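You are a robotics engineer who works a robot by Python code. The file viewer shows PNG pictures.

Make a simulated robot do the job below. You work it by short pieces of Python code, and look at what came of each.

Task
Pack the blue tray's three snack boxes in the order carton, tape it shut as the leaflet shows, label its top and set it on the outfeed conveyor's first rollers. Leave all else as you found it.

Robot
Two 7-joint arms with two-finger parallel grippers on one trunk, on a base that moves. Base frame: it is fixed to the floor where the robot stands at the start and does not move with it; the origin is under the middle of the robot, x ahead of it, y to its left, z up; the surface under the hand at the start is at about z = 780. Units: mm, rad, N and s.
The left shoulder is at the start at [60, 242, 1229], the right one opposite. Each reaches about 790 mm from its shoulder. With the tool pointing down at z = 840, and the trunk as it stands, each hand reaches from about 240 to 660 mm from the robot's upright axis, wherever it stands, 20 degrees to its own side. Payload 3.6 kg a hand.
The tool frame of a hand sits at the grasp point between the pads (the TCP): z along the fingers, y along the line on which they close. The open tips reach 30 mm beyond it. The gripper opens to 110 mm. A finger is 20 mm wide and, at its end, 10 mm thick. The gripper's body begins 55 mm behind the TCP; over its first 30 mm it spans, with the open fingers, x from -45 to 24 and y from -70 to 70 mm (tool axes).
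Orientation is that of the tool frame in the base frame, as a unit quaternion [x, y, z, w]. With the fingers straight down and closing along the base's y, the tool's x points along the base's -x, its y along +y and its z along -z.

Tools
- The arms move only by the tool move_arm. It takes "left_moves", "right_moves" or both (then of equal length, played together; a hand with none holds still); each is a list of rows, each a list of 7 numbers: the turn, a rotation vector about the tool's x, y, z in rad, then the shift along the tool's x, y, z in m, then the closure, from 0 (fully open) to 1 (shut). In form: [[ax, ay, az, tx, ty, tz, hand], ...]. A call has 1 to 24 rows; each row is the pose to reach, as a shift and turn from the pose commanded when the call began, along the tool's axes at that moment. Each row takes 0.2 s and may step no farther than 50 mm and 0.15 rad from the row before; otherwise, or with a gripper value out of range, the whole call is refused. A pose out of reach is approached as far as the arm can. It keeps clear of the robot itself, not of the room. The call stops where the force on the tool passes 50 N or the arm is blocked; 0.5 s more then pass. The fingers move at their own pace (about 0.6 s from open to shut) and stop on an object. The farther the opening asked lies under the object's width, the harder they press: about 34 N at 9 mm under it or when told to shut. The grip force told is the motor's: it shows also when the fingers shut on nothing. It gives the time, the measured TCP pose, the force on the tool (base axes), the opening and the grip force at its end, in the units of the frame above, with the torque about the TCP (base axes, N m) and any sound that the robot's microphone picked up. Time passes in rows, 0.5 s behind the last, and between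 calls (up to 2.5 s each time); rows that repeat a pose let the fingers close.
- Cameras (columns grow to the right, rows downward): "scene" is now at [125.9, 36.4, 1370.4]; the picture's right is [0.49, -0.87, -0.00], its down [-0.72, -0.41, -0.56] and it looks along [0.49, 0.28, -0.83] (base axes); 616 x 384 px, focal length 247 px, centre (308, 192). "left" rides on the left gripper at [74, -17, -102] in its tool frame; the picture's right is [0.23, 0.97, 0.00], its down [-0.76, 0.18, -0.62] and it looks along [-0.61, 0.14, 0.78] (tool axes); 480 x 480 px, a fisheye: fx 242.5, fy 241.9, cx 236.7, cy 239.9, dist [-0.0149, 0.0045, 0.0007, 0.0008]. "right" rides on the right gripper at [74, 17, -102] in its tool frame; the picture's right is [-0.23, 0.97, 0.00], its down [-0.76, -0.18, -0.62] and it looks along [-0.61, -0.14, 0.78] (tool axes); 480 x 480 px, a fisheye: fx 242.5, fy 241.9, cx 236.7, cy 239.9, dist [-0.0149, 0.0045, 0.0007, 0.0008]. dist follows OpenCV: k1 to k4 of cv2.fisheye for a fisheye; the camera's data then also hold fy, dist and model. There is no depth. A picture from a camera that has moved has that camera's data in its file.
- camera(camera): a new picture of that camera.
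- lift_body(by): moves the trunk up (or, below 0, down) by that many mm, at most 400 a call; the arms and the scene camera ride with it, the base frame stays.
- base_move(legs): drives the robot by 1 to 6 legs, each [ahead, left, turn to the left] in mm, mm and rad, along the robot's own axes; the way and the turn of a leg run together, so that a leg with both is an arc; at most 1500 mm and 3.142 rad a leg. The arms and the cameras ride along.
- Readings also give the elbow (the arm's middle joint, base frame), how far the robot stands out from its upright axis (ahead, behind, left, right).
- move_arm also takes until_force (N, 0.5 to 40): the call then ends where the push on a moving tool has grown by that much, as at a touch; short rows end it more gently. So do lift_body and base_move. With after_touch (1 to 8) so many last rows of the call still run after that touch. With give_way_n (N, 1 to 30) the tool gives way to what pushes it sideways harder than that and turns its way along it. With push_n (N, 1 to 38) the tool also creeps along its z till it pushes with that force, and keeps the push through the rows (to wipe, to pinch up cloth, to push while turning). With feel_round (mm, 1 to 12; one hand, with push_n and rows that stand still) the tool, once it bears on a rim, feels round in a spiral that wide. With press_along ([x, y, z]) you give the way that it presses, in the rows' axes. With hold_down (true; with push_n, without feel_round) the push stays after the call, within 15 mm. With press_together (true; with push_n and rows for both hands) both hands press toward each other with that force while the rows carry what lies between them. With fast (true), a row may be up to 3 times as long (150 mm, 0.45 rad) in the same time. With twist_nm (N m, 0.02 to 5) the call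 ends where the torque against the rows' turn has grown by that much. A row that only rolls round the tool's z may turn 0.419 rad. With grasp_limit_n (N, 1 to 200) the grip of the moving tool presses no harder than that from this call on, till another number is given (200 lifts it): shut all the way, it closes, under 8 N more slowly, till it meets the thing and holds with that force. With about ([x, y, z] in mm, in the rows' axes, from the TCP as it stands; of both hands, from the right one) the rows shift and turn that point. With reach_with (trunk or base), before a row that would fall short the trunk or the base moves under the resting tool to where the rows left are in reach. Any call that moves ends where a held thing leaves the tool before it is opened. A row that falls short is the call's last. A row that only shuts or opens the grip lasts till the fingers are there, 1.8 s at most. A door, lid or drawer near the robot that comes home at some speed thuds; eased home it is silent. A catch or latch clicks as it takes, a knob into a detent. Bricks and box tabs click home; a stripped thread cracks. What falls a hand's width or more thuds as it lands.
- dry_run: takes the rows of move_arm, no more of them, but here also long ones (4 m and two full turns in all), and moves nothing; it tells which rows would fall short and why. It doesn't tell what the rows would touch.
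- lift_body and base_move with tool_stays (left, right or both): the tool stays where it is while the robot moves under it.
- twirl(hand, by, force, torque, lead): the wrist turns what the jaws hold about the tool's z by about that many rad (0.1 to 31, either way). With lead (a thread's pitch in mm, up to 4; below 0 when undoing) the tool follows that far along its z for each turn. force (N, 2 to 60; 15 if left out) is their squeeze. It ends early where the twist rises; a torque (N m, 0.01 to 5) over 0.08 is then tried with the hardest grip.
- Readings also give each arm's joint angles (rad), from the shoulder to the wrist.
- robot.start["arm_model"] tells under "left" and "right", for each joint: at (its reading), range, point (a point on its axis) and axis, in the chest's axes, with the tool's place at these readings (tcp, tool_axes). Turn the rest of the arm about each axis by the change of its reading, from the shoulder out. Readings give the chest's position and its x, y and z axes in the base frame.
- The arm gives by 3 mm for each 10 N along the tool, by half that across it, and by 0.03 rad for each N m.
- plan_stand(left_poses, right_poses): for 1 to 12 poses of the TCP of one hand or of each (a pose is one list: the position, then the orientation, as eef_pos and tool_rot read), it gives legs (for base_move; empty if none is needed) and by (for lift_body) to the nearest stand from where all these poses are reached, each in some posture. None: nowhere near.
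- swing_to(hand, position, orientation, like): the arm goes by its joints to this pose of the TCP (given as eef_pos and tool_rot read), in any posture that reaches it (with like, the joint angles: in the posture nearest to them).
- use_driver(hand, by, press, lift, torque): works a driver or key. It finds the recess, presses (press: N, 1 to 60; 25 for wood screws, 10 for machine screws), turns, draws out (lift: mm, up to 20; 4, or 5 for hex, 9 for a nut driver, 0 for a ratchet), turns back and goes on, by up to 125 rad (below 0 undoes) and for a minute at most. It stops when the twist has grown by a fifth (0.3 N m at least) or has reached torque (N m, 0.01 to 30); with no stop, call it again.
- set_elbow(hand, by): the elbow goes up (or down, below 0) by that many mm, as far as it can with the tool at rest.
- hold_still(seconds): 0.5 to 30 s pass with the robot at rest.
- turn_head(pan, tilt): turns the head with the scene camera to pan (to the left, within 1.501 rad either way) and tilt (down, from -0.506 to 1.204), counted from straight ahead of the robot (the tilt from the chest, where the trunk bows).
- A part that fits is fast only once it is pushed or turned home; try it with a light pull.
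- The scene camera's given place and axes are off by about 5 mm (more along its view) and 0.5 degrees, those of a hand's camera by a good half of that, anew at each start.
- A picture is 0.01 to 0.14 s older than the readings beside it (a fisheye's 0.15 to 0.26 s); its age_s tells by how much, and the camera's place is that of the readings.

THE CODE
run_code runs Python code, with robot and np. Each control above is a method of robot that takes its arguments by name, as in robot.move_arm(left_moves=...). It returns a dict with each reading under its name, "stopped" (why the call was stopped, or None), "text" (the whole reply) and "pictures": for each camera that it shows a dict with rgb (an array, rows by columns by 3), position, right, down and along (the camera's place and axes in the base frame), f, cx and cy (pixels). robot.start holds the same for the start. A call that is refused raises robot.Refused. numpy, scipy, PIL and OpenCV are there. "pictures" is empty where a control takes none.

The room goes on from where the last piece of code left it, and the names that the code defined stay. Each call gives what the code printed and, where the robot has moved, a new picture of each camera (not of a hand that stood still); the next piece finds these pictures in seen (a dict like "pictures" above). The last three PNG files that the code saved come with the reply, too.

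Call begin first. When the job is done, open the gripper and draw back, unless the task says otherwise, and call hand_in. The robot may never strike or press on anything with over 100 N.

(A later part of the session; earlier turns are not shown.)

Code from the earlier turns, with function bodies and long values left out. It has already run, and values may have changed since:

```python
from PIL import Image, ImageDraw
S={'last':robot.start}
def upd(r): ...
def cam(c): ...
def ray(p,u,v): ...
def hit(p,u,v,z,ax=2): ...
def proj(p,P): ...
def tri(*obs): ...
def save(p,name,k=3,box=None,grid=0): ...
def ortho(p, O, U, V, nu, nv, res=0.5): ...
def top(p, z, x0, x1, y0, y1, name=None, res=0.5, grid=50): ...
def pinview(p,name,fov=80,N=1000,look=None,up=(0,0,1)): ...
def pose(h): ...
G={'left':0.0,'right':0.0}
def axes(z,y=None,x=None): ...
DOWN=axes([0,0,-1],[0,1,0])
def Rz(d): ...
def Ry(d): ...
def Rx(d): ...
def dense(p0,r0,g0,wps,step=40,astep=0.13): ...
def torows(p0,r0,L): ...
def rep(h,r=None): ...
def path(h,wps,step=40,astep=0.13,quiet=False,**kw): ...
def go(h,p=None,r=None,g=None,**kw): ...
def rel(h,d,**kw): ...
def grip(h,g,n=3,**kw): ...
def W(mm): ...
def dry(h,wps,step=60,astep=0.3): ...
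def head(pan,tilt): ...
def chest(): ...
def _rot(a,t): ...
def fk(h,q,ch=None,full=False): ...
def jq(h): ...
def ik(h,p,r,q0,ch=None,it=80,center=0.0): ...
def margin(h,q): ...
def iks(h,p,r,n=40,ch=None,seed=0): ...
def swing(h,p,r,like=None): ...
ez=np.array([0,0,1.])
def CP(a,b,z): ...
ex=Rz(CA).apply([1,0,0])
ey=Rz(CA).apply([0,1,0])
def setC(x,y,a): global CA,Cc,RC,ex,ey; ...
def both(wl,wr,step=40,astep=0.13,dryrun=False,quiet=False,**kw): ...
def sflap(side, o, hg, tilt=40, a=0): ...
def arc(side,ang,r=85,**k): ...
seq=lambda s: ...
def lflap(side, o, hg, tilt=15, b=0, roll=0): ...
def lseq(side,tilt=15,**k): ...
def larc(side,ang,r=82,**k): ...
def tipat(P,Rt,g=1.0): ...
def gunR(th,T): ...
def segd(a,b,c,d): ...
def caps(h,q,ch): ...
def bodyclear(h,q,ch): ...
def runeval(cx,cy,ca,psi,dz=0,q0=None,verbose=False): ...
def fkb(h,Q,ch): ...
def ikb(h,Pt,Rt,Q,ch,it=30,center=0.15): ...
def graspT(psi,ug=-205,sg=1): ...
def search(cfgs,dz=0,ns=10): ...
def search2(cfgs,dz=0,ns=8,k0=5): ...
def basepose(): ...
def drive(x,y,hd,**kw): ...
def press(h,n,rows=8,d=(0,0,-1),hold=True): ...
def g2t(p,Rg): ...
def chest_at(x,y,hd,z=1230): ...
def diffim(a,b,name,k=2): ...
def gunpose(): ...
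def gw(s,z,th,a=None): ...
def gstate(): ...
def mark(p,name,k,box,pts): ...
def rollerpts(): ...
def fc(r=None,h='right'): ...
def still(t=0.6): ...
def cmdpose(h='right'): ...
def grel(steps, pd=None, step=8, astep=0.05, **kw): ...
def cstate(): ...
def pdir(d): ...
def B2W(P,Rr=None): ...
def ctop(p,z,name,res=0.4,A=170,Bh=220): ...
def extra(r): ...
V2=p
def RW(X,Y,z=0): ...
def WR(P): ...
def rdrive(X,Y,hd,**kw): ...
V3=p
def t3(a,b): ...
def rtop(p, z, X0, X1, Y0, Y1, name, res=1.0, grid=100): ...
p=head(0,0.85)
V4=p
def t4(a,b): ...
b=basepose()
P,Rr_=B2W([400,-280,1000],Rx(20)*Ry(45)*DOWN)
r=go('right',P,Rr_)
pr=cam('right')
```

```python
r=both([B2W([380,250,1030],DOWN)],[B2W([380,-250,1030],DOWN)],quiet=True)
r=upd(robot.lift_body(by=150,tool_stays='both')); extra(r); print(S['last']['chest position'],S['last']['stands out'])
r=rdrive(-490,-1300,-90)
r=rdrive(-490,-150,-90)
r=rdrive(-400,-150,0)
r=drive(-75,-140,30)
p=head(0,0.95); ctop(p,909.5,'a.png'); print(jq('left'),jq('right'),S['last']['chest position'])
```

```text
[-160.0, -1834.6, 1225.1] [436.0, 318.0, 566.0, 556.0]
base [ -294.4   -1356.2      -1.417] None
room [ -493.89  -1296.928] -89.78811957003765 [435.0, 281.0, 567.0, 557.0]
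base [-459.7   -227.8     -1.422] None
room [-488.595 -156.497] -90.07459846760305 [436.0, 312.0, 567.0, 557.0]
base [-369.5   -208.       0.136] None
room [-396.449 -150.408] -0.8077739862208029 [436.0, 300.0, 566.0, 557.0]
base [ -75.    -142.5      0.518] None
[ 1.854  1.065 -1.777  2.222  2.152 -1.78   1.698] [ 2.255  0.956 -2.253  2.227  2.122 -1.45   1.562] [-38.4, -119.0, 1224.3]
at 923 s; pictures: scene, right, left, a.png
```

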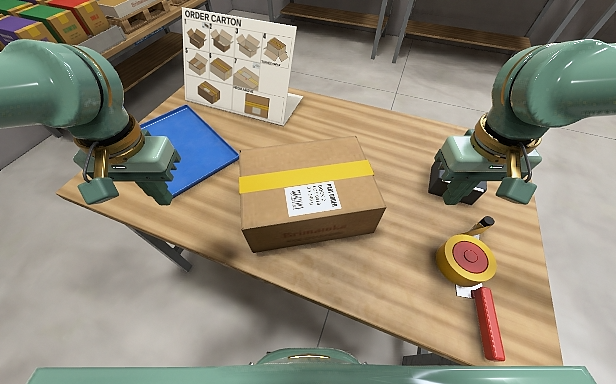

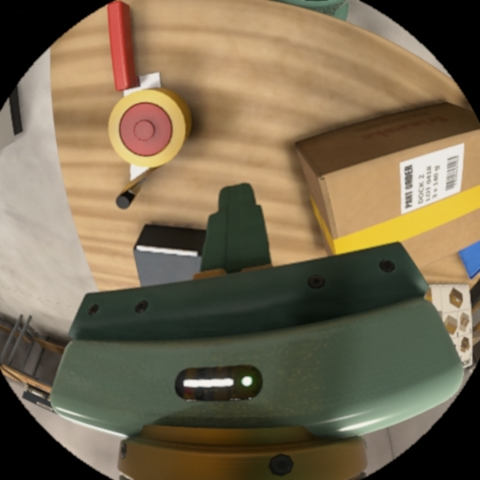

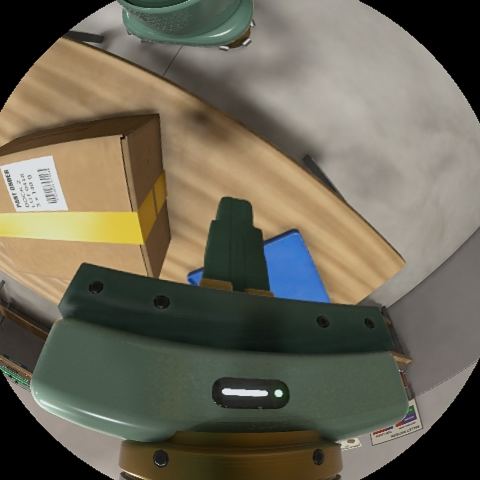

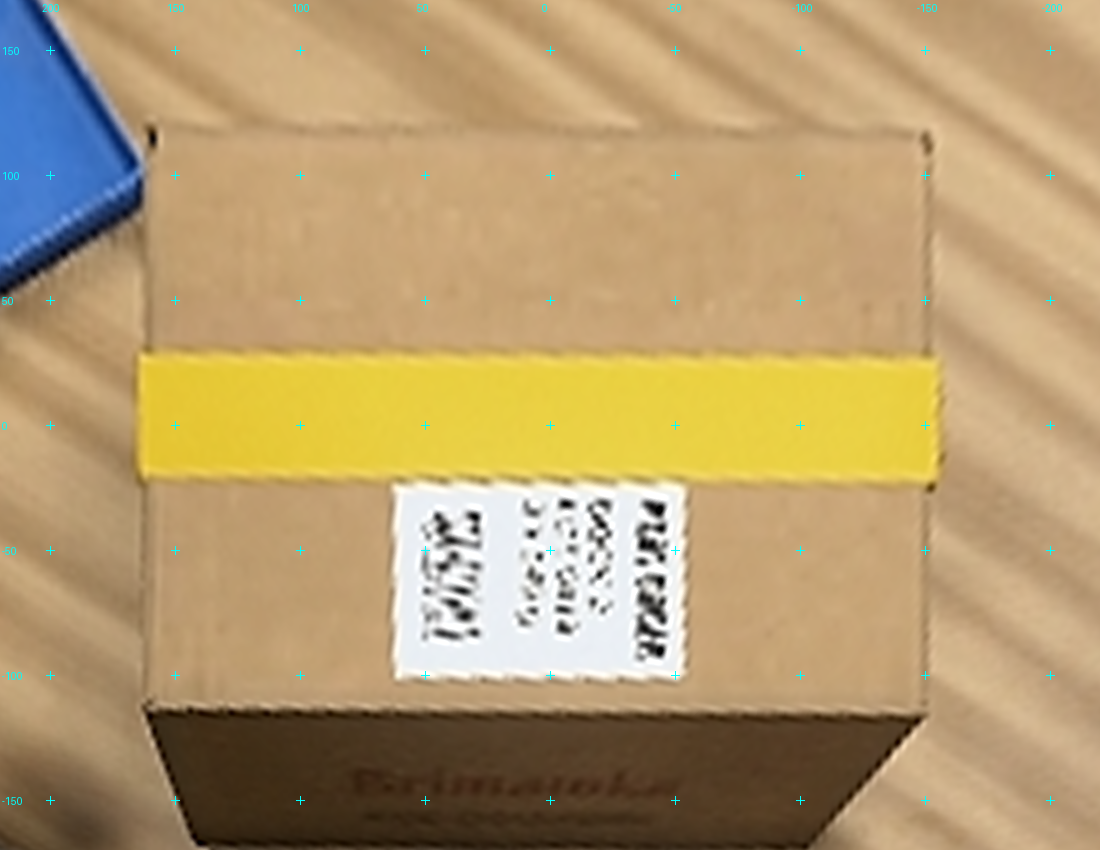

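```python
tl=np.radians(45)
def side(s,b,z,a=0): 
    Rt=axes(-s*ey*np.sin(tl)-ez*np.cos(tl),x=s*ey); return tipat(CP(a,s*b,z),Rt,W(100))
wl=[side(1,200,960),side(1,185,875)]; wr=[side(-1,200,960),side(-1,185,875)]
both(wl+[side(1,163,875),side(1,163,960)],wr+[side(-1,163,875),side(-1,163,960)],dryrun=True)
r=both(wl,wr,step=25)
print(jq('left'),jq('right'),S['last']['stands out'],S['last']['left_elbow'],S['last']['right_elbow'])
```

```text
every row is in reach
left pos [238.5 269.9 895.9] z [ 0.459 -0.537 -0.708] y [0.761 0.649 0.   ] F [0.1, 0.3, -0.5] T [0.0, 0.03, 0.0] w 99.5 gf 0.2 stop: None
right pos [505.4 -44.2 895.6] z [-0.461  0.539 -0.705] y [-0.76  -0.65  -0.001] F [-0.9, -1.1, -0.1] T [-0.01, -0.01, 0.0] w 100.5 gf 0.1 stop: None
[ 1.114  1.005 -1.414  1.684  2.164 -0.878 -0.848] [ 1.23   0.634 -1.351  0.981  2.56  -1.532 -1.192] [634.0, 323.0, 559.0, 470.0] [-124.3, 395.7, 1119.7] [394.0, -341.9, 1113.7]
at 930 s; pictures: scene, right, left
```

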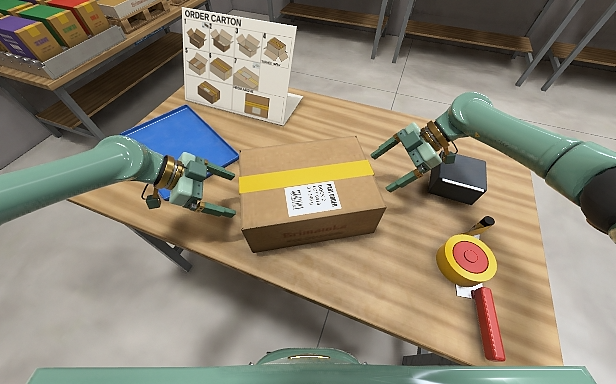

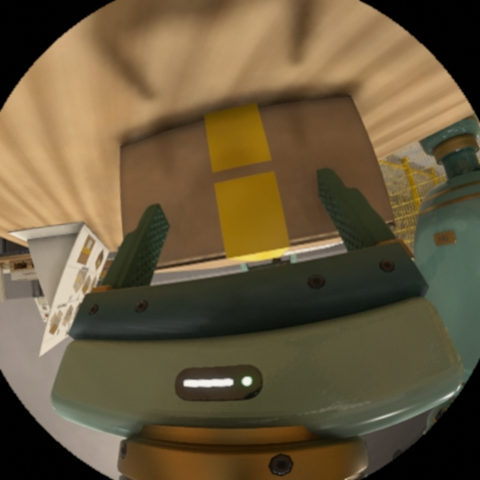

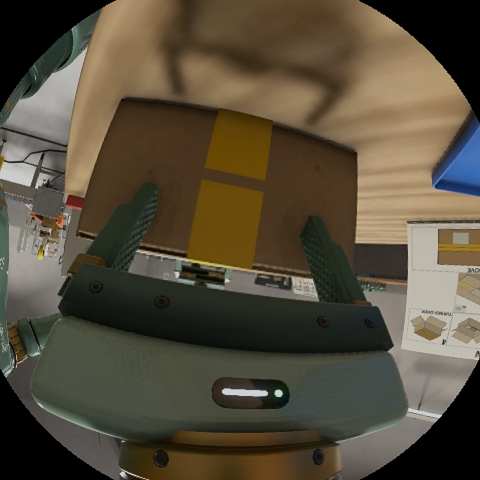

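```python
r=both([side(1,163,875)],[side(-1,163,875)],step=3,until_force=3)
def carry(d,n=None,step=8,force=16,turn=0.0,rows=None,**kw):
    d=np.array(d,float); n=n or max(1,int(np.ceil(max(np.linalg.norm(d)/step,abs(turn)/1.0))))
    mv={}; mid=(pose('left')[0]+pose('right')[0])/2
    for h in ('left','right'):
        p0,r0=pose(h); L=[]
        for i in range(1,n+1):
            Q=Rz(turn*i/n); L.append((mid+d*i/n+Q.apply(p0-mid),Q*r0,G[h]))
        mv[h+'_moves']=torows(p0,r0,L)
    r=upd(robot.move_arm(**mv,push_n=force,press_together=True,**kw)); extra(r); rep('left',r); rep('right',r)
    print('span',np.linalg.norm(pose('left')[0]-pose('right')[0]),'load',r['left_contact_force'][2]+r['right_contact_force'][2]); return r
r=carry([0,0,0],n=10)
if not r['stopped']: r=carry([0,0,15],step=2.5)
r=upd(robot.hold_still(seconds=1.5)); rep('left',r); rep('right',r)
```

```text
left pos [246.3 258.7 895.4] z [ 0.459 -0.537 -0.708] y [0.761 0.649 0.   ] F [0.1, -0.6, -0.1] T [-0.01, 0.02, 0.01] w 99.5 gf 0.0 stop: stopped in row 8 (left hand): the force on the tool changed by as much as was asked; the commanded pose now lies on the row's line, as far along as the tool got
right pos [495.4 -31.1 897.7] z [-0.462  0.536 -0.707] y [-0.759 -0.651  0.002] F [0.7, -0.5, -0.9] T [-0.03, 0.01, -0.02] w 100.5 gf 0.1 stop: stopped in row 8 (left hand): the force on the tool changed by as much as was asked; the commanded pose now lies on the row's line, as far along as the tool got
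left pos [249.6 255.6 895.9] z [ 0.452 -0.532 -0.716] y [0.762 0.648 0.   ] F [-10.5, 12.9, 0.0] T [0.19, 0.14, -0.15] w 99.5 gf 0.1 stop: None
right pos [491.7 -27.8 897.5] z [-0.45   0.529 -0.719] y [-0.763 -0.646  0.001] F [9.7, -10.2, 0.2] T [-0.18, -0.15, 0.1] w 100.5 gf 0.0 stop: None
span 372.7338594761683 load 0.2
left pos [250.4 257.  910.5] z [ 0.452 -0.532 -0.716] y [0.762 0.648 0.   ] F [-10.2, 12.2, -1.3] T [0.2, 0.15, -0.15] w 99.5 gf 0.0 stop: None
right pos [492.4 -28.6 912.3] z [-0.451  0.528 -0.72 ] y [-0.763 -0.647  0.003] F [10.1, -12.2, 0.4] T [-0.19, -0.15, 0.11] w 100.5 gf 0.1 stop: None
span 374.34556228169714 load -0.9
left pos [250.4 257.  910.6] z [ 0.452 -0.532 -0.716] y [0.762 0.648 0.   ] F [-10.6, 12.0, -0.3] T [0.2, 0.15, -0.18] w 99.5 gf 0.0 stop: None
right pos [492.4 -28.5 912.3] z [-0.451  0.528 -0.72 ] y [-0.763 -0.647  0.003] F [10.0, -11.0, -0.2] T [-0.17, -0.13, 0.11] w 100.5 gf 0.1 stop: None
at 940 s; pictures: scene, right, left
```

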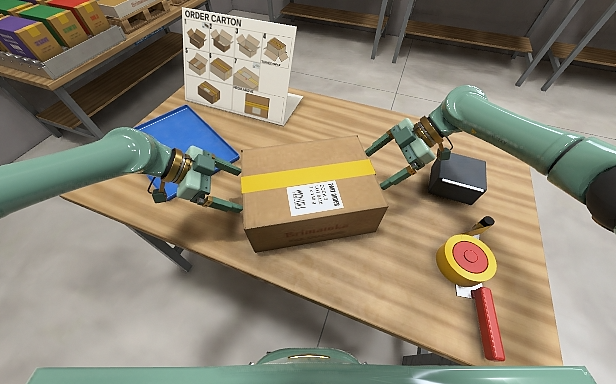

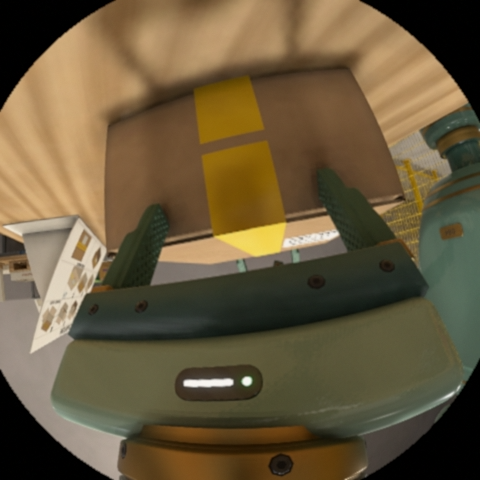

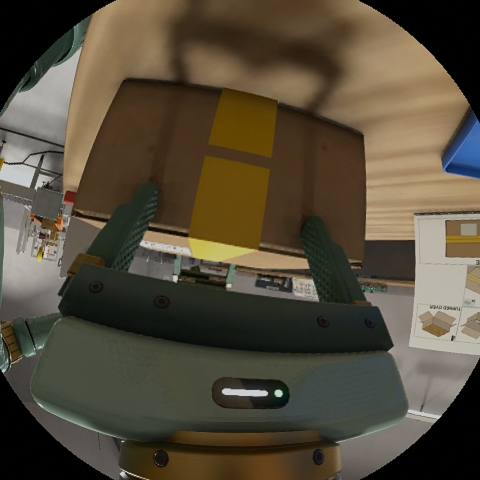

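```python
pl=cam('left'); pr=cam('right')
for n,p,s in (('a',pl,1),('b',pr,-1)):
    a=ortho(p,CP(s*140,s*157,960),-s*ex,-ez,280,220,0.3); im=Image.fromarray(a); d=ImageDraw.Draw(im)
    for z in range(750,960,10): d.line([0,(960-z)/.3,25,(960-z)/.3],fill=(0,255,255)); d.text((26,(960-z)/.3-5),str(z),fill=(0,255,255))
    im.save(n+'.png'); print(p['position'])
r=upd(robot.hold_still(seconds=3)); rep('left',r); rep('right',r)
```

```text
[156.9 339.2 930.4]
[ 559.2 -133.4  935.4]
left pos [250.5 257.  910.6] z [ 0.452 -0.532 -0.716] y [0.762 0.648 0.   ] F [-10.4, 12.1, -0.9] T [0.21, 0.15, -0.18] w 99.5 gf 0.0 stop: None
right pos [492.4 -28.5 912.4] z [-0.451  0.528 -0.72 ] y [-0.763 -0.647  0.003] F [10.1, -12.5, -0.7] T [-0.16, -0.15, 0.09] w 100.5 gf 0.0 stop: None
at 948 s; pictures: scene, a.png, b.png
```

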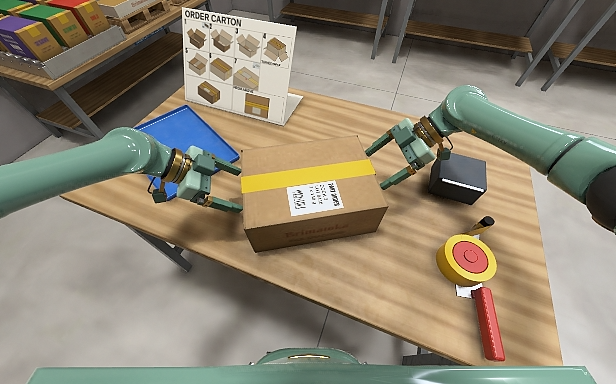

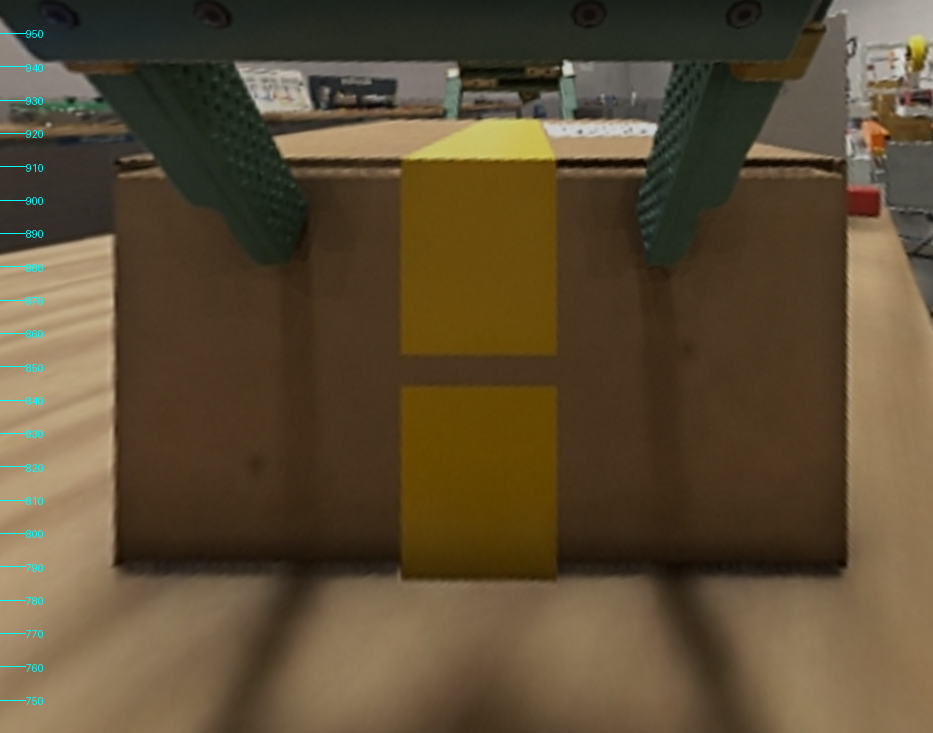

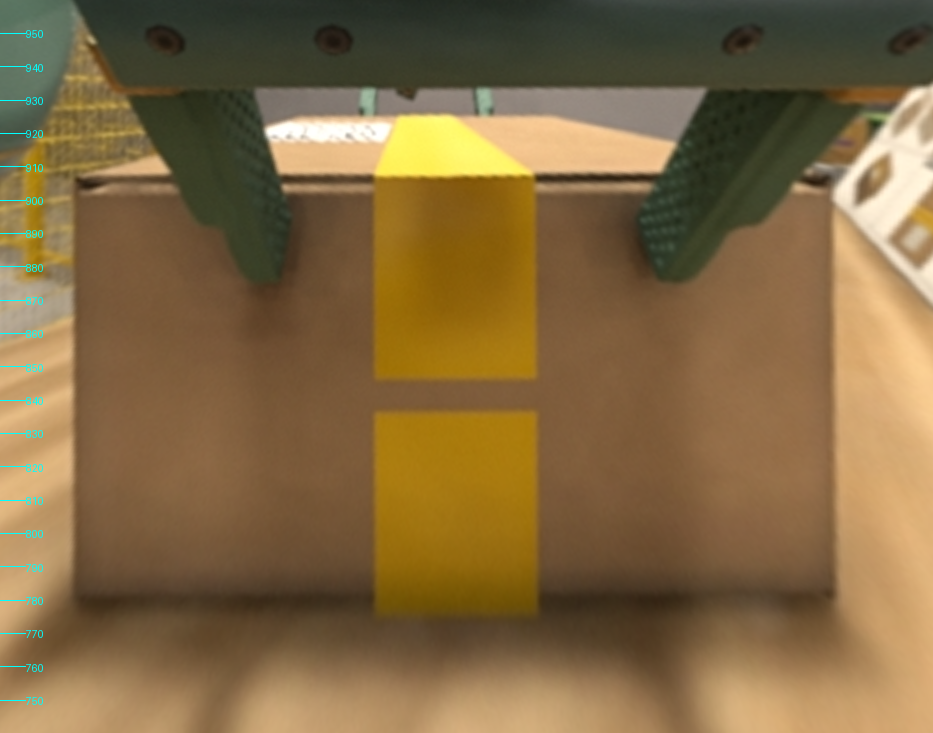

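```python
import inspect
from PIL import Image
for c in ('scene','left','right'):
    p=cam(c); im=Image.fromarray(p['rgb']); im=im.resize((im.width*2,im.height*2),Image.LANCZOS); im.save(f'/tmp/n_{c}.png')
```

```text
at 952 s; pictures: n_scene.png, n_left.png, n_right.png
```

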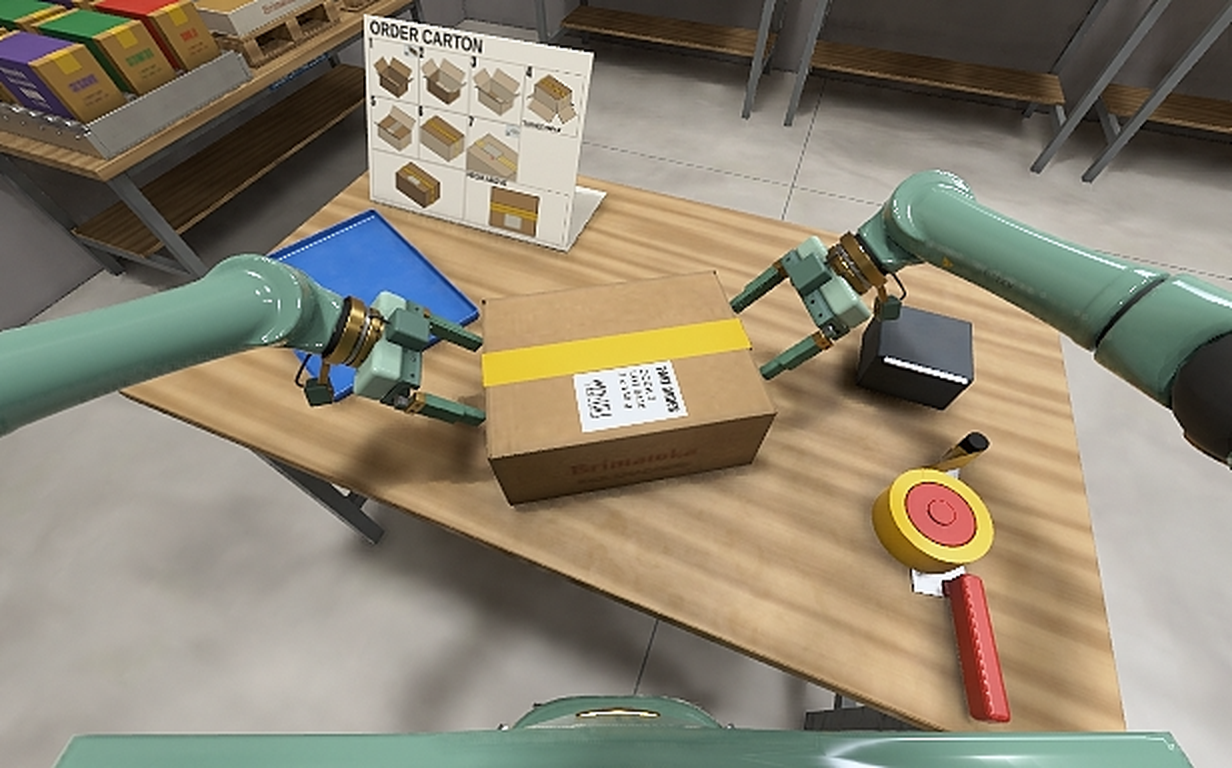

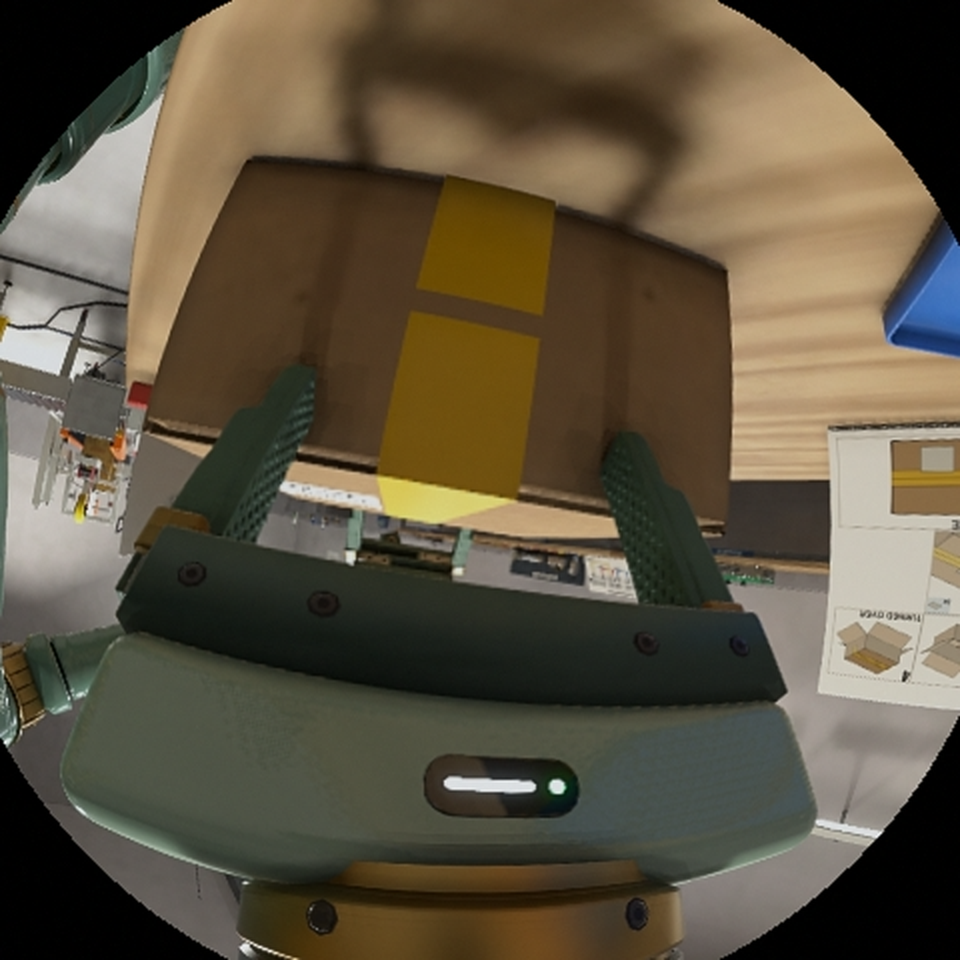

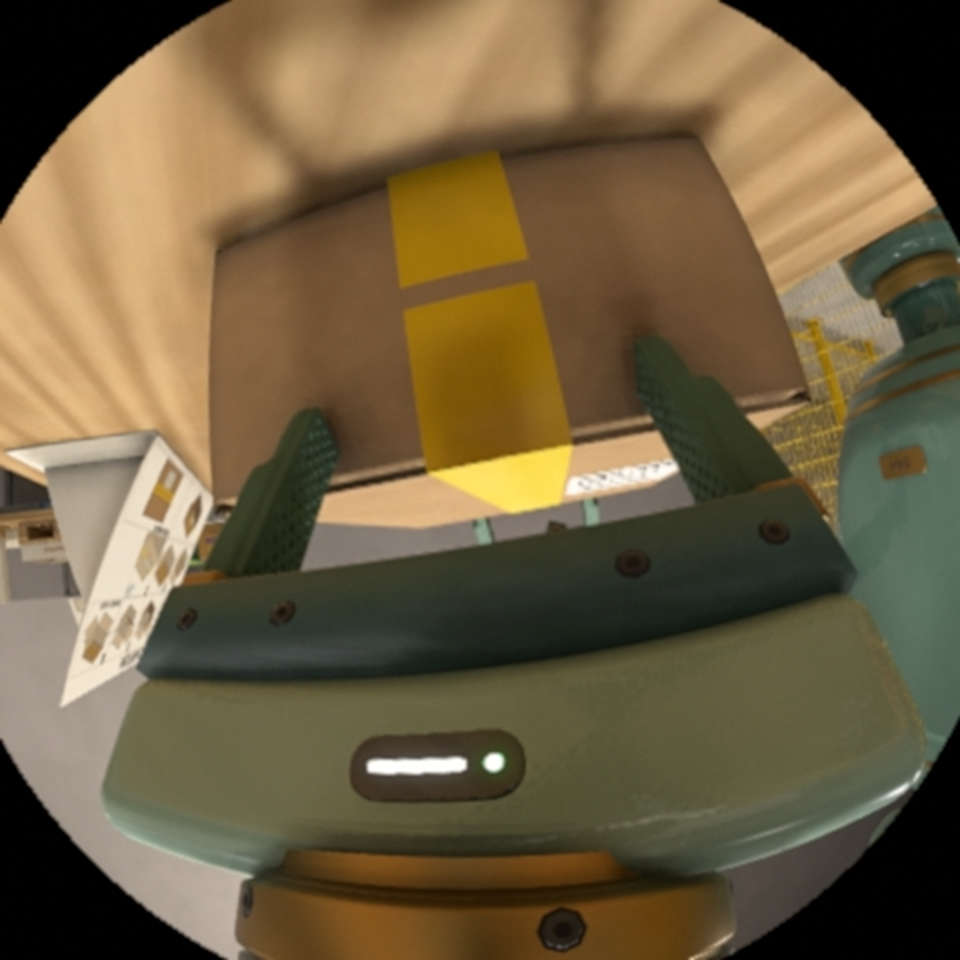

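```python
pl,rl=pose('left'); pr,rr=pose('right')
print('tl',np.degrees(tl),ex,ey)
both([(pl+10*ey,rl)],[(pr-10*ey,rr)],step=5)
pl,rl=pose('left'); pr,rr=pose('right')
r=robot.hold_still(seconds=1.0); upd(r); print(r['left_mean force'] if 'left_mean force' in r else r['text'], r.get('right_mean force'))
both([(np.r_[pl[:2],879],rl)],[(np.r_[pr[:2],879],rr)],step=12,until_force=6)
r=robot.hold_still(seconds=1.0); upd(r); print(r.get('left_mean force'), r.get('right_mean force'))
```

```text
tl 45.0 [0.762 0.648 0.   ] [-0.648  0.762  0.   ]
left pos [249.9 256.4 910.7] z [ 0.461 -0.537 -0.706] y [0.759 0.651 0.   ] F [-0.9, -0.3, 0.1] T [0.0, -0.01, 0.02] w 99.5 gf 0.0 stop: None
right pos [493.  -30.3 911.5] z [-0.458  0.534 -0.71 ] y [-0.761 -0.649  0.003] F [-0.3, -0.2, 1.2] T [0.02, 0.03, 0.01] w 100.5 gf 0.2 stop: None
[0.01, -0.06, 0.08] [0.1, -0.02, -0.11]
left pos [248.6 256.9 878.8] z [ 0.461 -0.537 -0.706] y [0.759 0.651 0.   ] F [0.3, 0.0, 0.2] T [0.01, -0.02, 0.0] w 99.5 gf 0.1 stop: None
right pos [491.3 -29.3 878.2] z [-0.459  0.536 -0.709] y [-0.761 -0.648  0.002] F [0.7, -0.1, 0.8] T [0.02, 0.03, 0.01] w 100.5 gf 0.0 stop: None
[-0.01, 0.31, 0.08] [-0.09, -0.12, -0.14]
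at 960 s; pictures: scene, right, left
```

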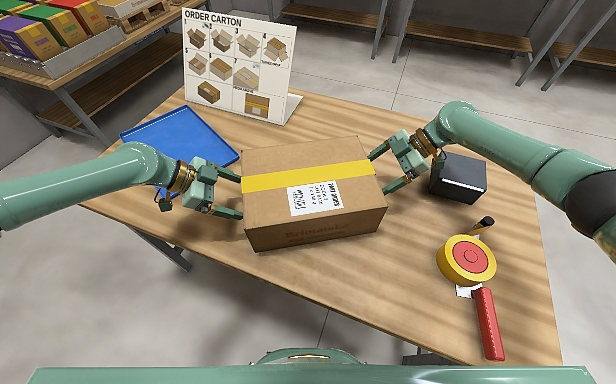

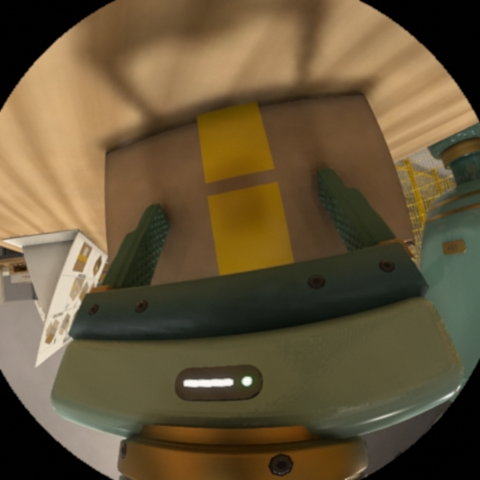

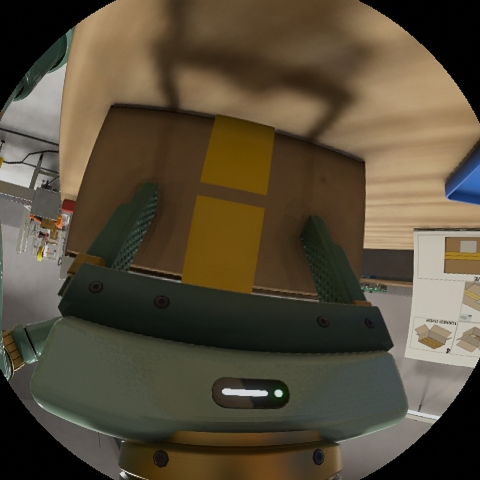

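```python
def sq(d=(0,0,0),n=4,force=22,still=4,**kw):
    d=np.array(d,float); mv={}
    for h in ('left','right'):
        p0,r0=pose(h); L=[(p0+d*min(i,n)/n,r0,G[h]) for i in range(1,n+still+1)]
        mv[h+'_moves']=torows(p0,r0,L)
    r=upd(robot.move_arm(**mv,push_n=force,press_together=True,**kw)); extra(r)
    fl=np.array(r.get('left_mean force') or r['left_contact_force']); fr=np.array(r.get('right_mean force') or r['right_contact_force'])
    print('L',pose('left')[0],fl,'R',pose('right')[0],fr,'span %.1f'%np.linalg.norm(pose('left')[0]-pose('right')[0]),'load %.2f'%(fl[2]+fr[2]),'sq %.1f'%(fl@ey),r['stopped']); return r
sq(still=8)
sq(still=4)
for i in range(5):
    sq((0,0,1.5))
```

```text
L [251.2 256.1 877.9] [-13.14  15.32   0.28] R [491.2 -28.6 879.3] [ 12.1  -14.5   -0.16] span 372.4 load 0.12 sq 20.2 None
L [251.2 256.1 877.9] [-14.58  17.43   0.09] R [491.2 -28.6 879.3] [ 14.11 -15.73  -0.03] span 372.4 load 0.06 sq 22.7 None
L [250.5 256.3 879.6] [-14.62  17.15  -0.44] R [491.1 -27.1 880.7] [ 13.44 -16.43  -0.33] span 371.8 load -0.77 sq 22.5 None
L [250.3 255.7 880.4] [-14.33  17.14  -0.73] R [492.1 -27.7 882.1] [ 13.91 -16.48  -0.91] span 372.5 load -1.64 sq 22.3 None
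L [250.4 255.1 881.9] [-14.18  17.23  -0.81] R [491.2 -27.  884.7] [ 14.47 -16.93  -0.78] span 370.9 load -1.59 sq 22.3 None
L [249.  257.1 883.6] [-15.04  16.97  -0.71] R [492.  -28.1 884.6] [ 13.86 -16.43  -0.56] span 374.7 load -1.27 sq 22.7 None
L [250.9 255.9 883.9] [-14.57  17.15  -0.65] R [491.1 -27.4 887.8] [ 13.23 -16.46  -0.48] span 371.4 load -1.13 sq 22.5 None
at 977 s; pictures: scene, right, left
```

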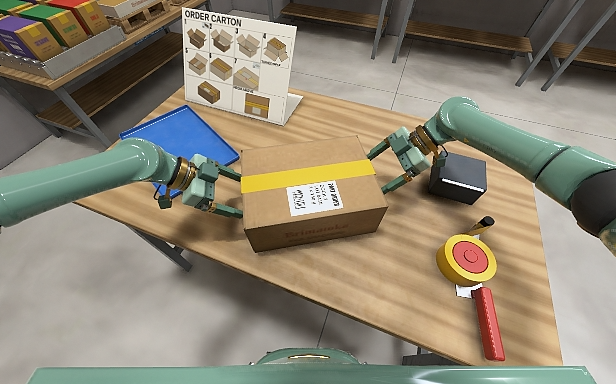

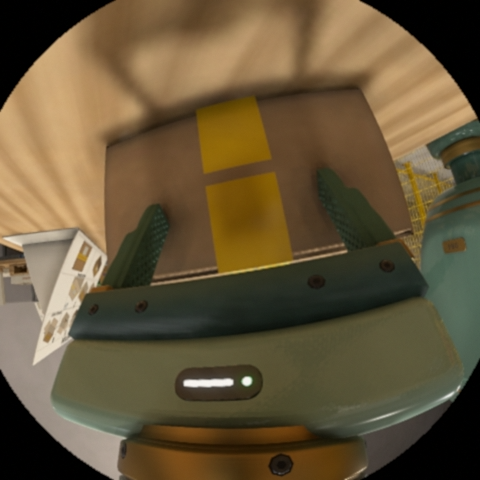

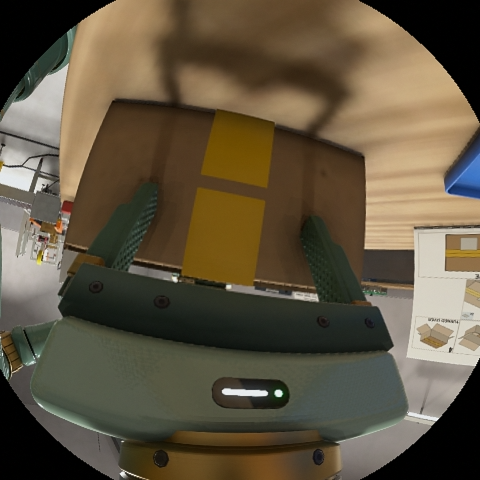

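```python
def loads(n=4,t=0.5):
    for i in range(n):
        r=upd(robot.hold_still(seconds=t)); fl=np.array(r['left_mean force']); fr=np.array(r['right_mean force'])
        print('t',r['clock'],'L',fl,'R',fr,'load %.2f'%(fl[2]+fr[2]),'z',pose('left')[0][2],pose('right')[0][2])
loads(1)
sq((0,0,8),n=1,still=0)
print(S['last']['clock'])
loads(4)
```

```text
t 979.4 L [-15.43  16.74  -0.53] R [ 13.88 -16.35  -0.46] load -0.99 z 884.0 887.8
L [249.1 256.5 895.1] [-14.6  17.4  -0.4] R [491.9 -26.5 894.1] [ 12.6 -15.6  -1.2] span 372.9 load -1.60 sq 22.7 None
980.3
t 981.1 L [-15.12  17.18  -0.56] R [ 13.49 -16.18  -0.6 ] load -1.16 z 895.1 894.1
t 981.9 L [-14.94  17.46  -0.63] R [ 13.28 -16.33  -0.44] load -1.07 z 895.1 894.1
t 982.7 L [-14.93  17.58  -0.35] R [ 13.66 -16.71  -0.15] load -0.50 z 895.1 894.1
t 983.5 L [-15.33  17.5   -0.1 ] R [ 13.28 -16.16  -0.63] load -0.73 z 895.1 894.1
at 984 s; pictures: scene, right, left
```

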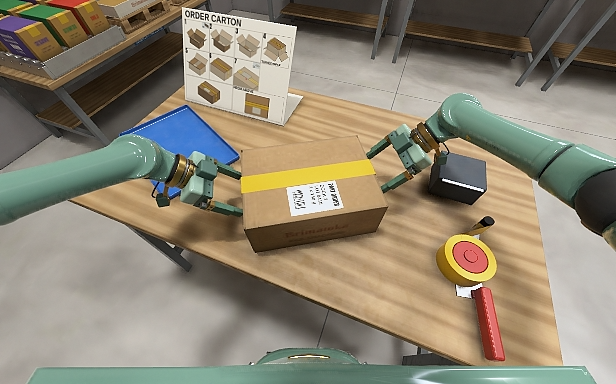

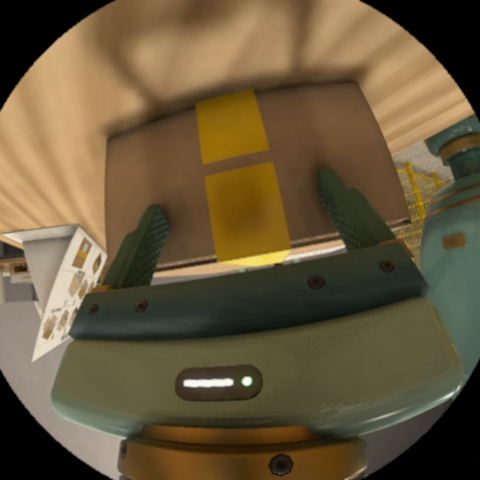

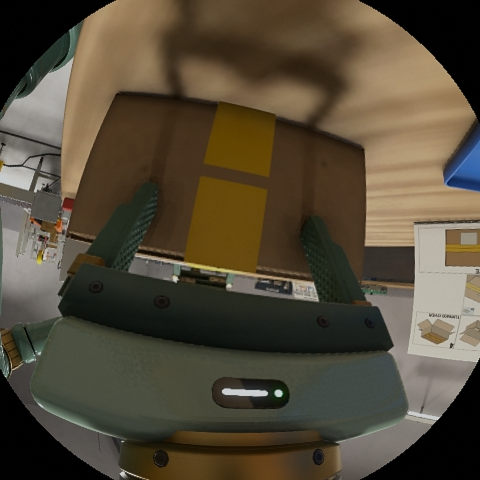

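```python
pl,rl=pose('left'); pr,rr=pose('right')
both([(pl+24*ey,rl)],[(pr-24*ey,rr)],step=6)
pl,rl=pose('left'); pr,rr=pose('right')
both([(np.r_[pl[:2],975],rl)],[(np.r_[pr[:2],975],rr)],step=25,until_force=8)
th=np.radians(28)
def padpose(s,b,z,a=0,th_=None):
    t=th if th_ is None else th_
    zt=-s*ey*np.sin(t)-ez*np.cos(t); u=-s*ey*np.cos(t)+ez*np.sin(t)
    Rt=axes(zt,x=-ex)
    return (CP(a,s*b,z)-30*zt+55*u,Rt,0.0)
print(padpose(1,157,875)[0],padpose(-1,157,875)[0])
for h in ('left','right'): print(h,[j['range'] for j in robot.start['arm_model'][h]['joints']] if 'joints' in robot.start['arm_model'][h] else robot.start['arm_model'][h].keys())
r=both([padpose(1,175,950),padpose(1,170,875),padpose(1,157,875)],[padpose(-1,175,950),padpose(-1,170,875),padpose(-1,157,875)],dryrun=True)
```

```text
left pos [240.4 266.6 894.5] z [ 0.461 -0.537 -0.706] y [0.759 0.651 0.   ] F [-0.4, 0.2, 1.2] T [-0.03, 0.0, 0.02] w 99.5 gf 0.0 stop: None
right pos [501.6 -38.9 894. ] z [-0.454  0.537 -0.711] y [-0.764 -0.645  0.001] F [0.0, -0.9, -0.1] T [0.03, -0.02, 0.0] w 100.5 gf 0.0 stop: None
left pos [240.2 265.8 973.8] z [ 0.461 -0.537 -0.706] y [0.759 0.651 0.   ] F [0.1, -0.3, -0.5] T [0.03, -0.05, -0.01] w 99.5 gf 0.1 stop: None
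right pos [500.3 -37.8 976.2] z [-0.454  0.537 -0.711] y [-0.764 -0.645  0.001] F [0.3, -0.1, 0.0] T [-0.02, -0.01, -0.03] w 100.5 gf 0.0 stop: None
[292.091 206.805 927.309] [450.909  20.195 927.309]
left dict_keys(['at', 'range', 'point', 'axis', 'slides', 'tcp', 'tool_axes'])
right dict_keys(['at', 'range', 'point', 'axis', 'slides', 'tcp', 'tool_axes'])
every row is in reach
at 992 s; pictures: scene, right, left
```

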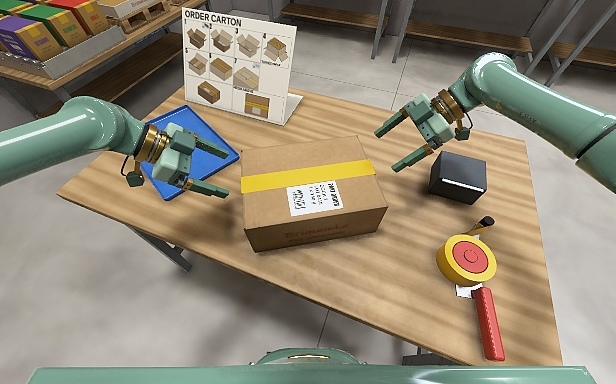

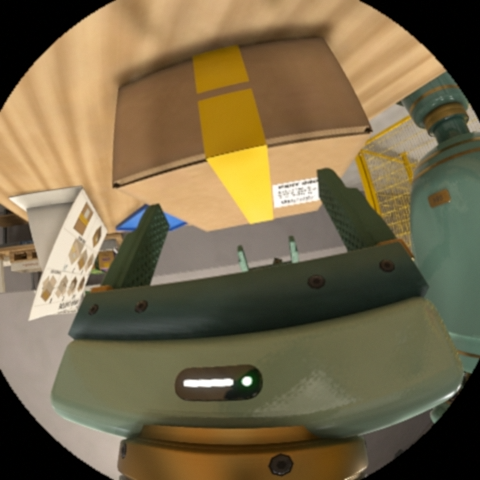

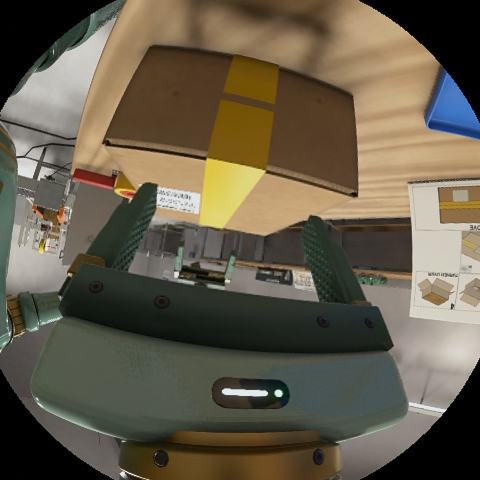

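```python
r=both([padpose(1,175,950)],[padpose(-1,175,950)],step=25,astep=0.11)
print(r['left_joint angles'],r['right_joint angles'],r['left_elbow'],r['right_elbow'],r['stands out'])
print(robot.start['arm_model']['left']['range'])
```

```text
left pos [ 280.2  223.2 1001.8] z [ 0.305 -0.357 -0.883] y [-0.572  0.673 -0.47 ] F [0.1, -0.2, 0.2] T [-0.02, -0.01, -0.03] w 109.6 gf 0.1 stop: None
right pos [ 462.1    5.1 1000.7] z [-0.304  0.356 -0.884] y [-0.571  0.675  0.468] F [-0.2, -0.3, 1.1] T [0.0, 0.01, 0.01] w 109.7 gf 0.1 stop: None
[1.7, 0.822, -1.751, 1.827, 2.051, -1.115, 1.41] [1.716, 0.63, -1.791, 1.403, 2.452, -1.335, 0.817] [-44.2, 396.4, 1216.5] [410.8, -325.5, 1225.6] [616.0, 323.0, 520.0, 475.0]
[[-1.15192, 2.96706], [-0.40143, 2.56563], [-2.56563, 2.56563], [0.03491, 2.51327], [-2.86234, 2.86234], [-2.86234, 2.86234], [-3.00197, 3.00197]]
at 997 s; pictures: scene, right, left
```

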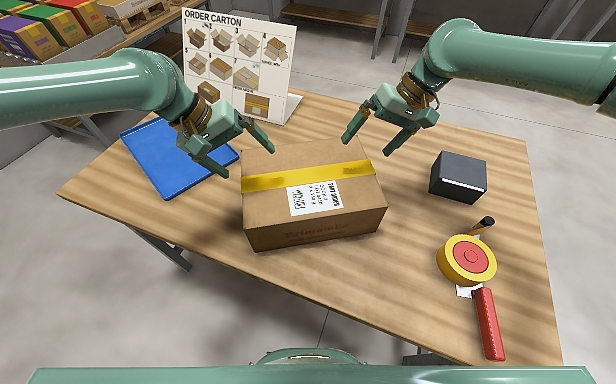

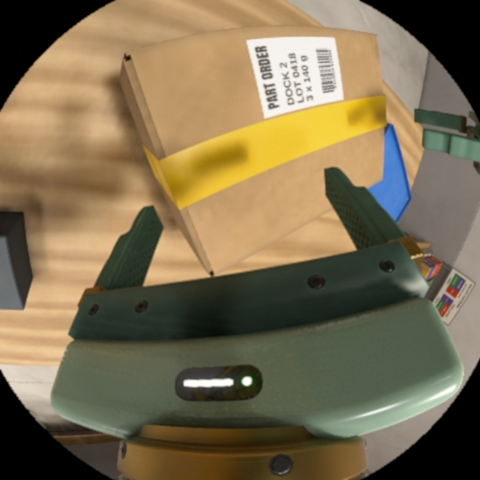

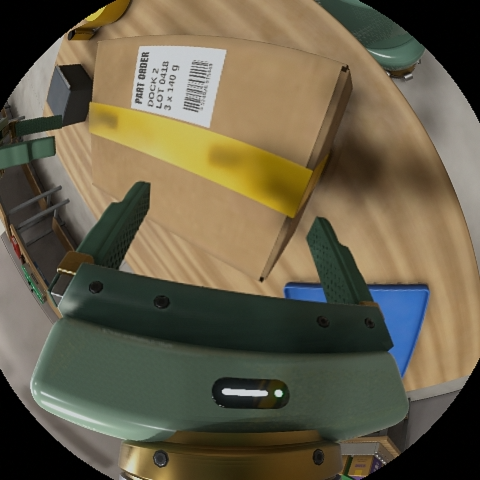

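```python
r=both([padpose(1,169,905),padpose(1,168,876)],[padpose(-1,169,905),padpose(-1,168,876)],step=12,until_force=5)
r=both([padpose(1,161,876)],[padpose(-1,161,876)],step=3,until_force=3)
sq(still=8,force=18)
sq(still=4,force=18)
for i in range(3):
    sq((0,0,2),force=18)
```

```text
left pos [283.2 214.1 929.2] z [ 0.306 -0.359 -0.882] y [-0.567  0.675 -0.472] F [0.1, -0.7, 0.0] T [0.0, -0.03, -0.01] w 109.6 gf 0.0 stop: None
right pos [460.3  11.7 928.8] z [-0.308  0.358 -0.882] y [-0.573  0.67   0.472] F [-0.2, -0.1, 0.4] T [-0.01, -0.01, 0.0] w 109.7 gf 0.1 stop: None
left pos [291.9 210.  928.2] z [ 0.296 -0.363 -0.884] y [-0.573  0.673 -0.468] F [-0.8, -0.7, 0.3] T [0.03, 0.02, -0.02] w 109.6 gf 0.2 stop: None
right pos [451.9  17.7 927.1] z [-0.305  0.359 -0.882] y [-0.575  0.669  0.471] F [0.6, -0.2, 0.4] T [-0.01, 0.02, -0.02] w 109.7 gf 0.1 stop: None
L [294.6 208.6 925.6] [-11.1   12.27  -0.32] R [451.4  20.7 927.5] [  9.77 -11.42  -1.48] span 244.7 load -1.80 sq 16.5 None
L [294.6 208.6 925.6] [-11.84  13.89  -1.26] R [451.4  20.7 927.5] [ 10.92 -13.18  -2.19] span 244.7 load -3.45 sq 18.3 None
L [295.5 207.8 926.9] [-11.79  14.2   -3.56] R [450.6  20.3 928.5] [ 11.88 -13.82  -3.54] span 243.3 load -7.10 sq 18.5 None
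L [295.6 207.7 928.7] [-11.58  13.47  -3.33] R [451.5  20.9 931.2] [ 11.58 -13.77  -3.32] span 243.3 load -6.65 sq 17.8 None
L [294.6 208.4 931.5] [-11.54  14.16  -3.47] R [451.   21.3 932.2] [ 11.81 -13.35  -3.59] span 243.9 load -7.06 sq 18.3 None
at 1016 s; pictures: scene, right, left
```

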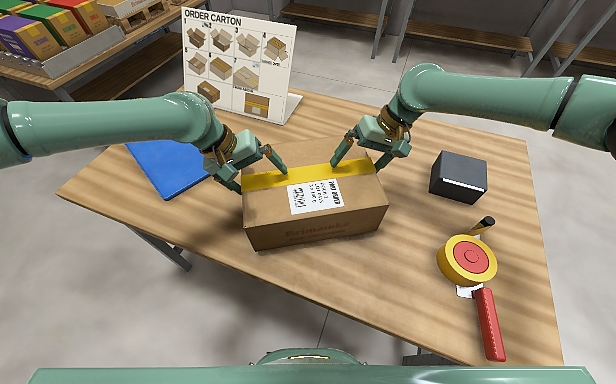

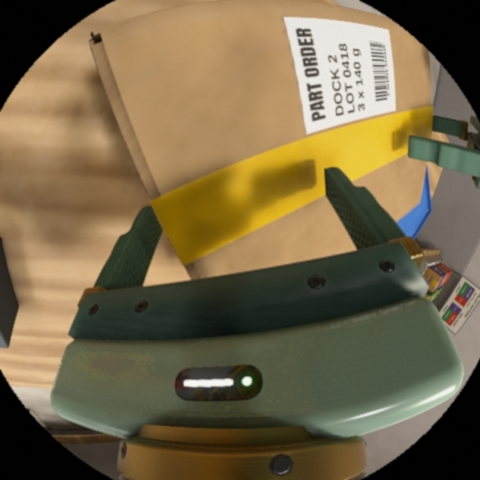

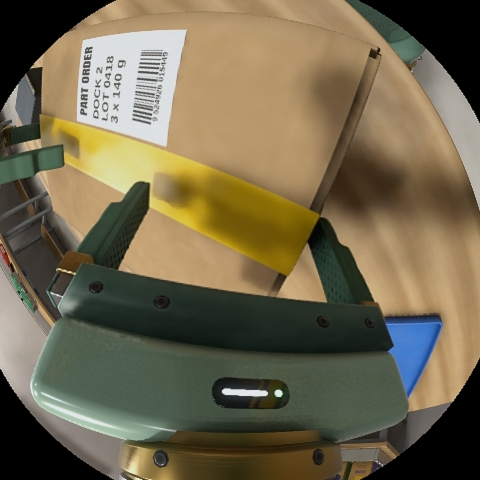

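```python
import cv2
sq((0,0,15),n=5,force=20)
A={c:cam(c) for c in ('left','right','scene')}
loads(1,30)
B={c:cam(c) for c in ('left','right','scene')}
def shift(a,b,box):
    x0,y0,x1,y1=box
    ga=cv2.cvtColor(a['rgb'],cv2.COLOR_RGB2GRAY).astype(np.float32); gb=cv2.cvtColor(b['rgb'],cv2.COLOR_RGB2GRAY).astype(np.float32)
    T=ga[y0:y1,x0:x1]; m=cv2.matchTemplate(gb,T,cv2.TM_CCOEFF_NORMED); _,v,_,l=cv2.minMaxLoc(m)
    x,y=l
    def sp(a,b,c): return 0.5*(a-c)/(a-2*b+c)
    try: dx=sp(m[y,x-1],m[y,x],m[y,x+1]); dy=sp(m[y-1,x],m[y,x],m[y+1,x])
    except: dx=dy=0
    return round(x+dx-x0,2),round(y+dy-y0,2),round(v,3)
def slip(A,B):
    print('left label',shift(A['left'],B['left'],(80,30,180,140)),'left tape',shift(A['left'],B['left'],(180,130,290,200)),'right label',shift(A['right'],B['right'],(290,25,395,130)),'corner',shift(A['right'],B['right'],(85,25,125,75)))
slip(A,B)
print('scene',shift(A['scene'],B['scene'],(285,175,345,215)))
print(S['last']['text'])
```

```text
L [295.9 208.4 946.6] [-13.07  15.22  -3.47] R [451.  21. 948.] [ 12.81 -14.94  -3.48] span 243.3 load -6.95 sq 20.1 None
t 1051.5 L [-12.98  15.3   -3.51] R [ 12.97 -15.26  -3.33] load -6.84 z 946.5 948.0
left label (np.float32(-0.0), np.float32(-0.01), 0.998) left tape (np.float32(-0.07), np.float32(0.07), 0.998) right label (np.float32(-0.08), np.float32(-0.07), 0.997) corner (np.float32(-0.03), np.float32(0.05), 0.999)
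scene (np.float32(0.05), np.float32(0.02), 0.992)
clock: 1051.5
left_eef_pos: [296.0, 208.3, 946.5]
left_tool_rot: [-0.337, 0.915, -0.21, 0.075]
left_contact_force: [-12.7, 14.9, -3.5]
left_mean force: [-12.98, 15.3, -3.51]
left_ft_torque: [0.69, 0.59, -0.05]
left_grip_width: 110.1
left_grasp_force: 2.0
left_joint angles: [1.597, 0.717, -1.777, 1.74, 1.93, -1.059, 1.429]
left_elbow: [-14.5, 384.4, 1189.7]
right_eef_pos: [451.1, 20.9, 948.0]
right_tool_rot: [-0.337, 0.915, 0.21, -0.076]
right_contact_force: [12.8, -15.2, -2.9]
right_mean force: [12.97, -15.26, -3.33]
right_ft_torque: [-0.68, -0.6, 0.01]
right_grip_width: 109.8
right_grasp_force: 0.0
right_joint angles: [1.635, 0.564, -1.822, 1.375, 2.337, -1.23, 0.808]
right_elbow: [411.0, -305.6, 1199.5]
trunk travel left (down, up): [-338.0, 425.0]
robot x, y, heading: [-75.2, -142.5, 0.518]
stands out: [612.0, 323.0, 495.0, 458.0]
chest position: [-37.0, -119.7, 1222.0]
chest axes: [[0.8608, 0.4951, -0.1177], [-0.4986, 0.8669, 0.0], [0.102, 0.0587, 0.9931]]
head pan, tilt: [0.0, 0.948]
at 1053 s; pictures: scene, right, left
```

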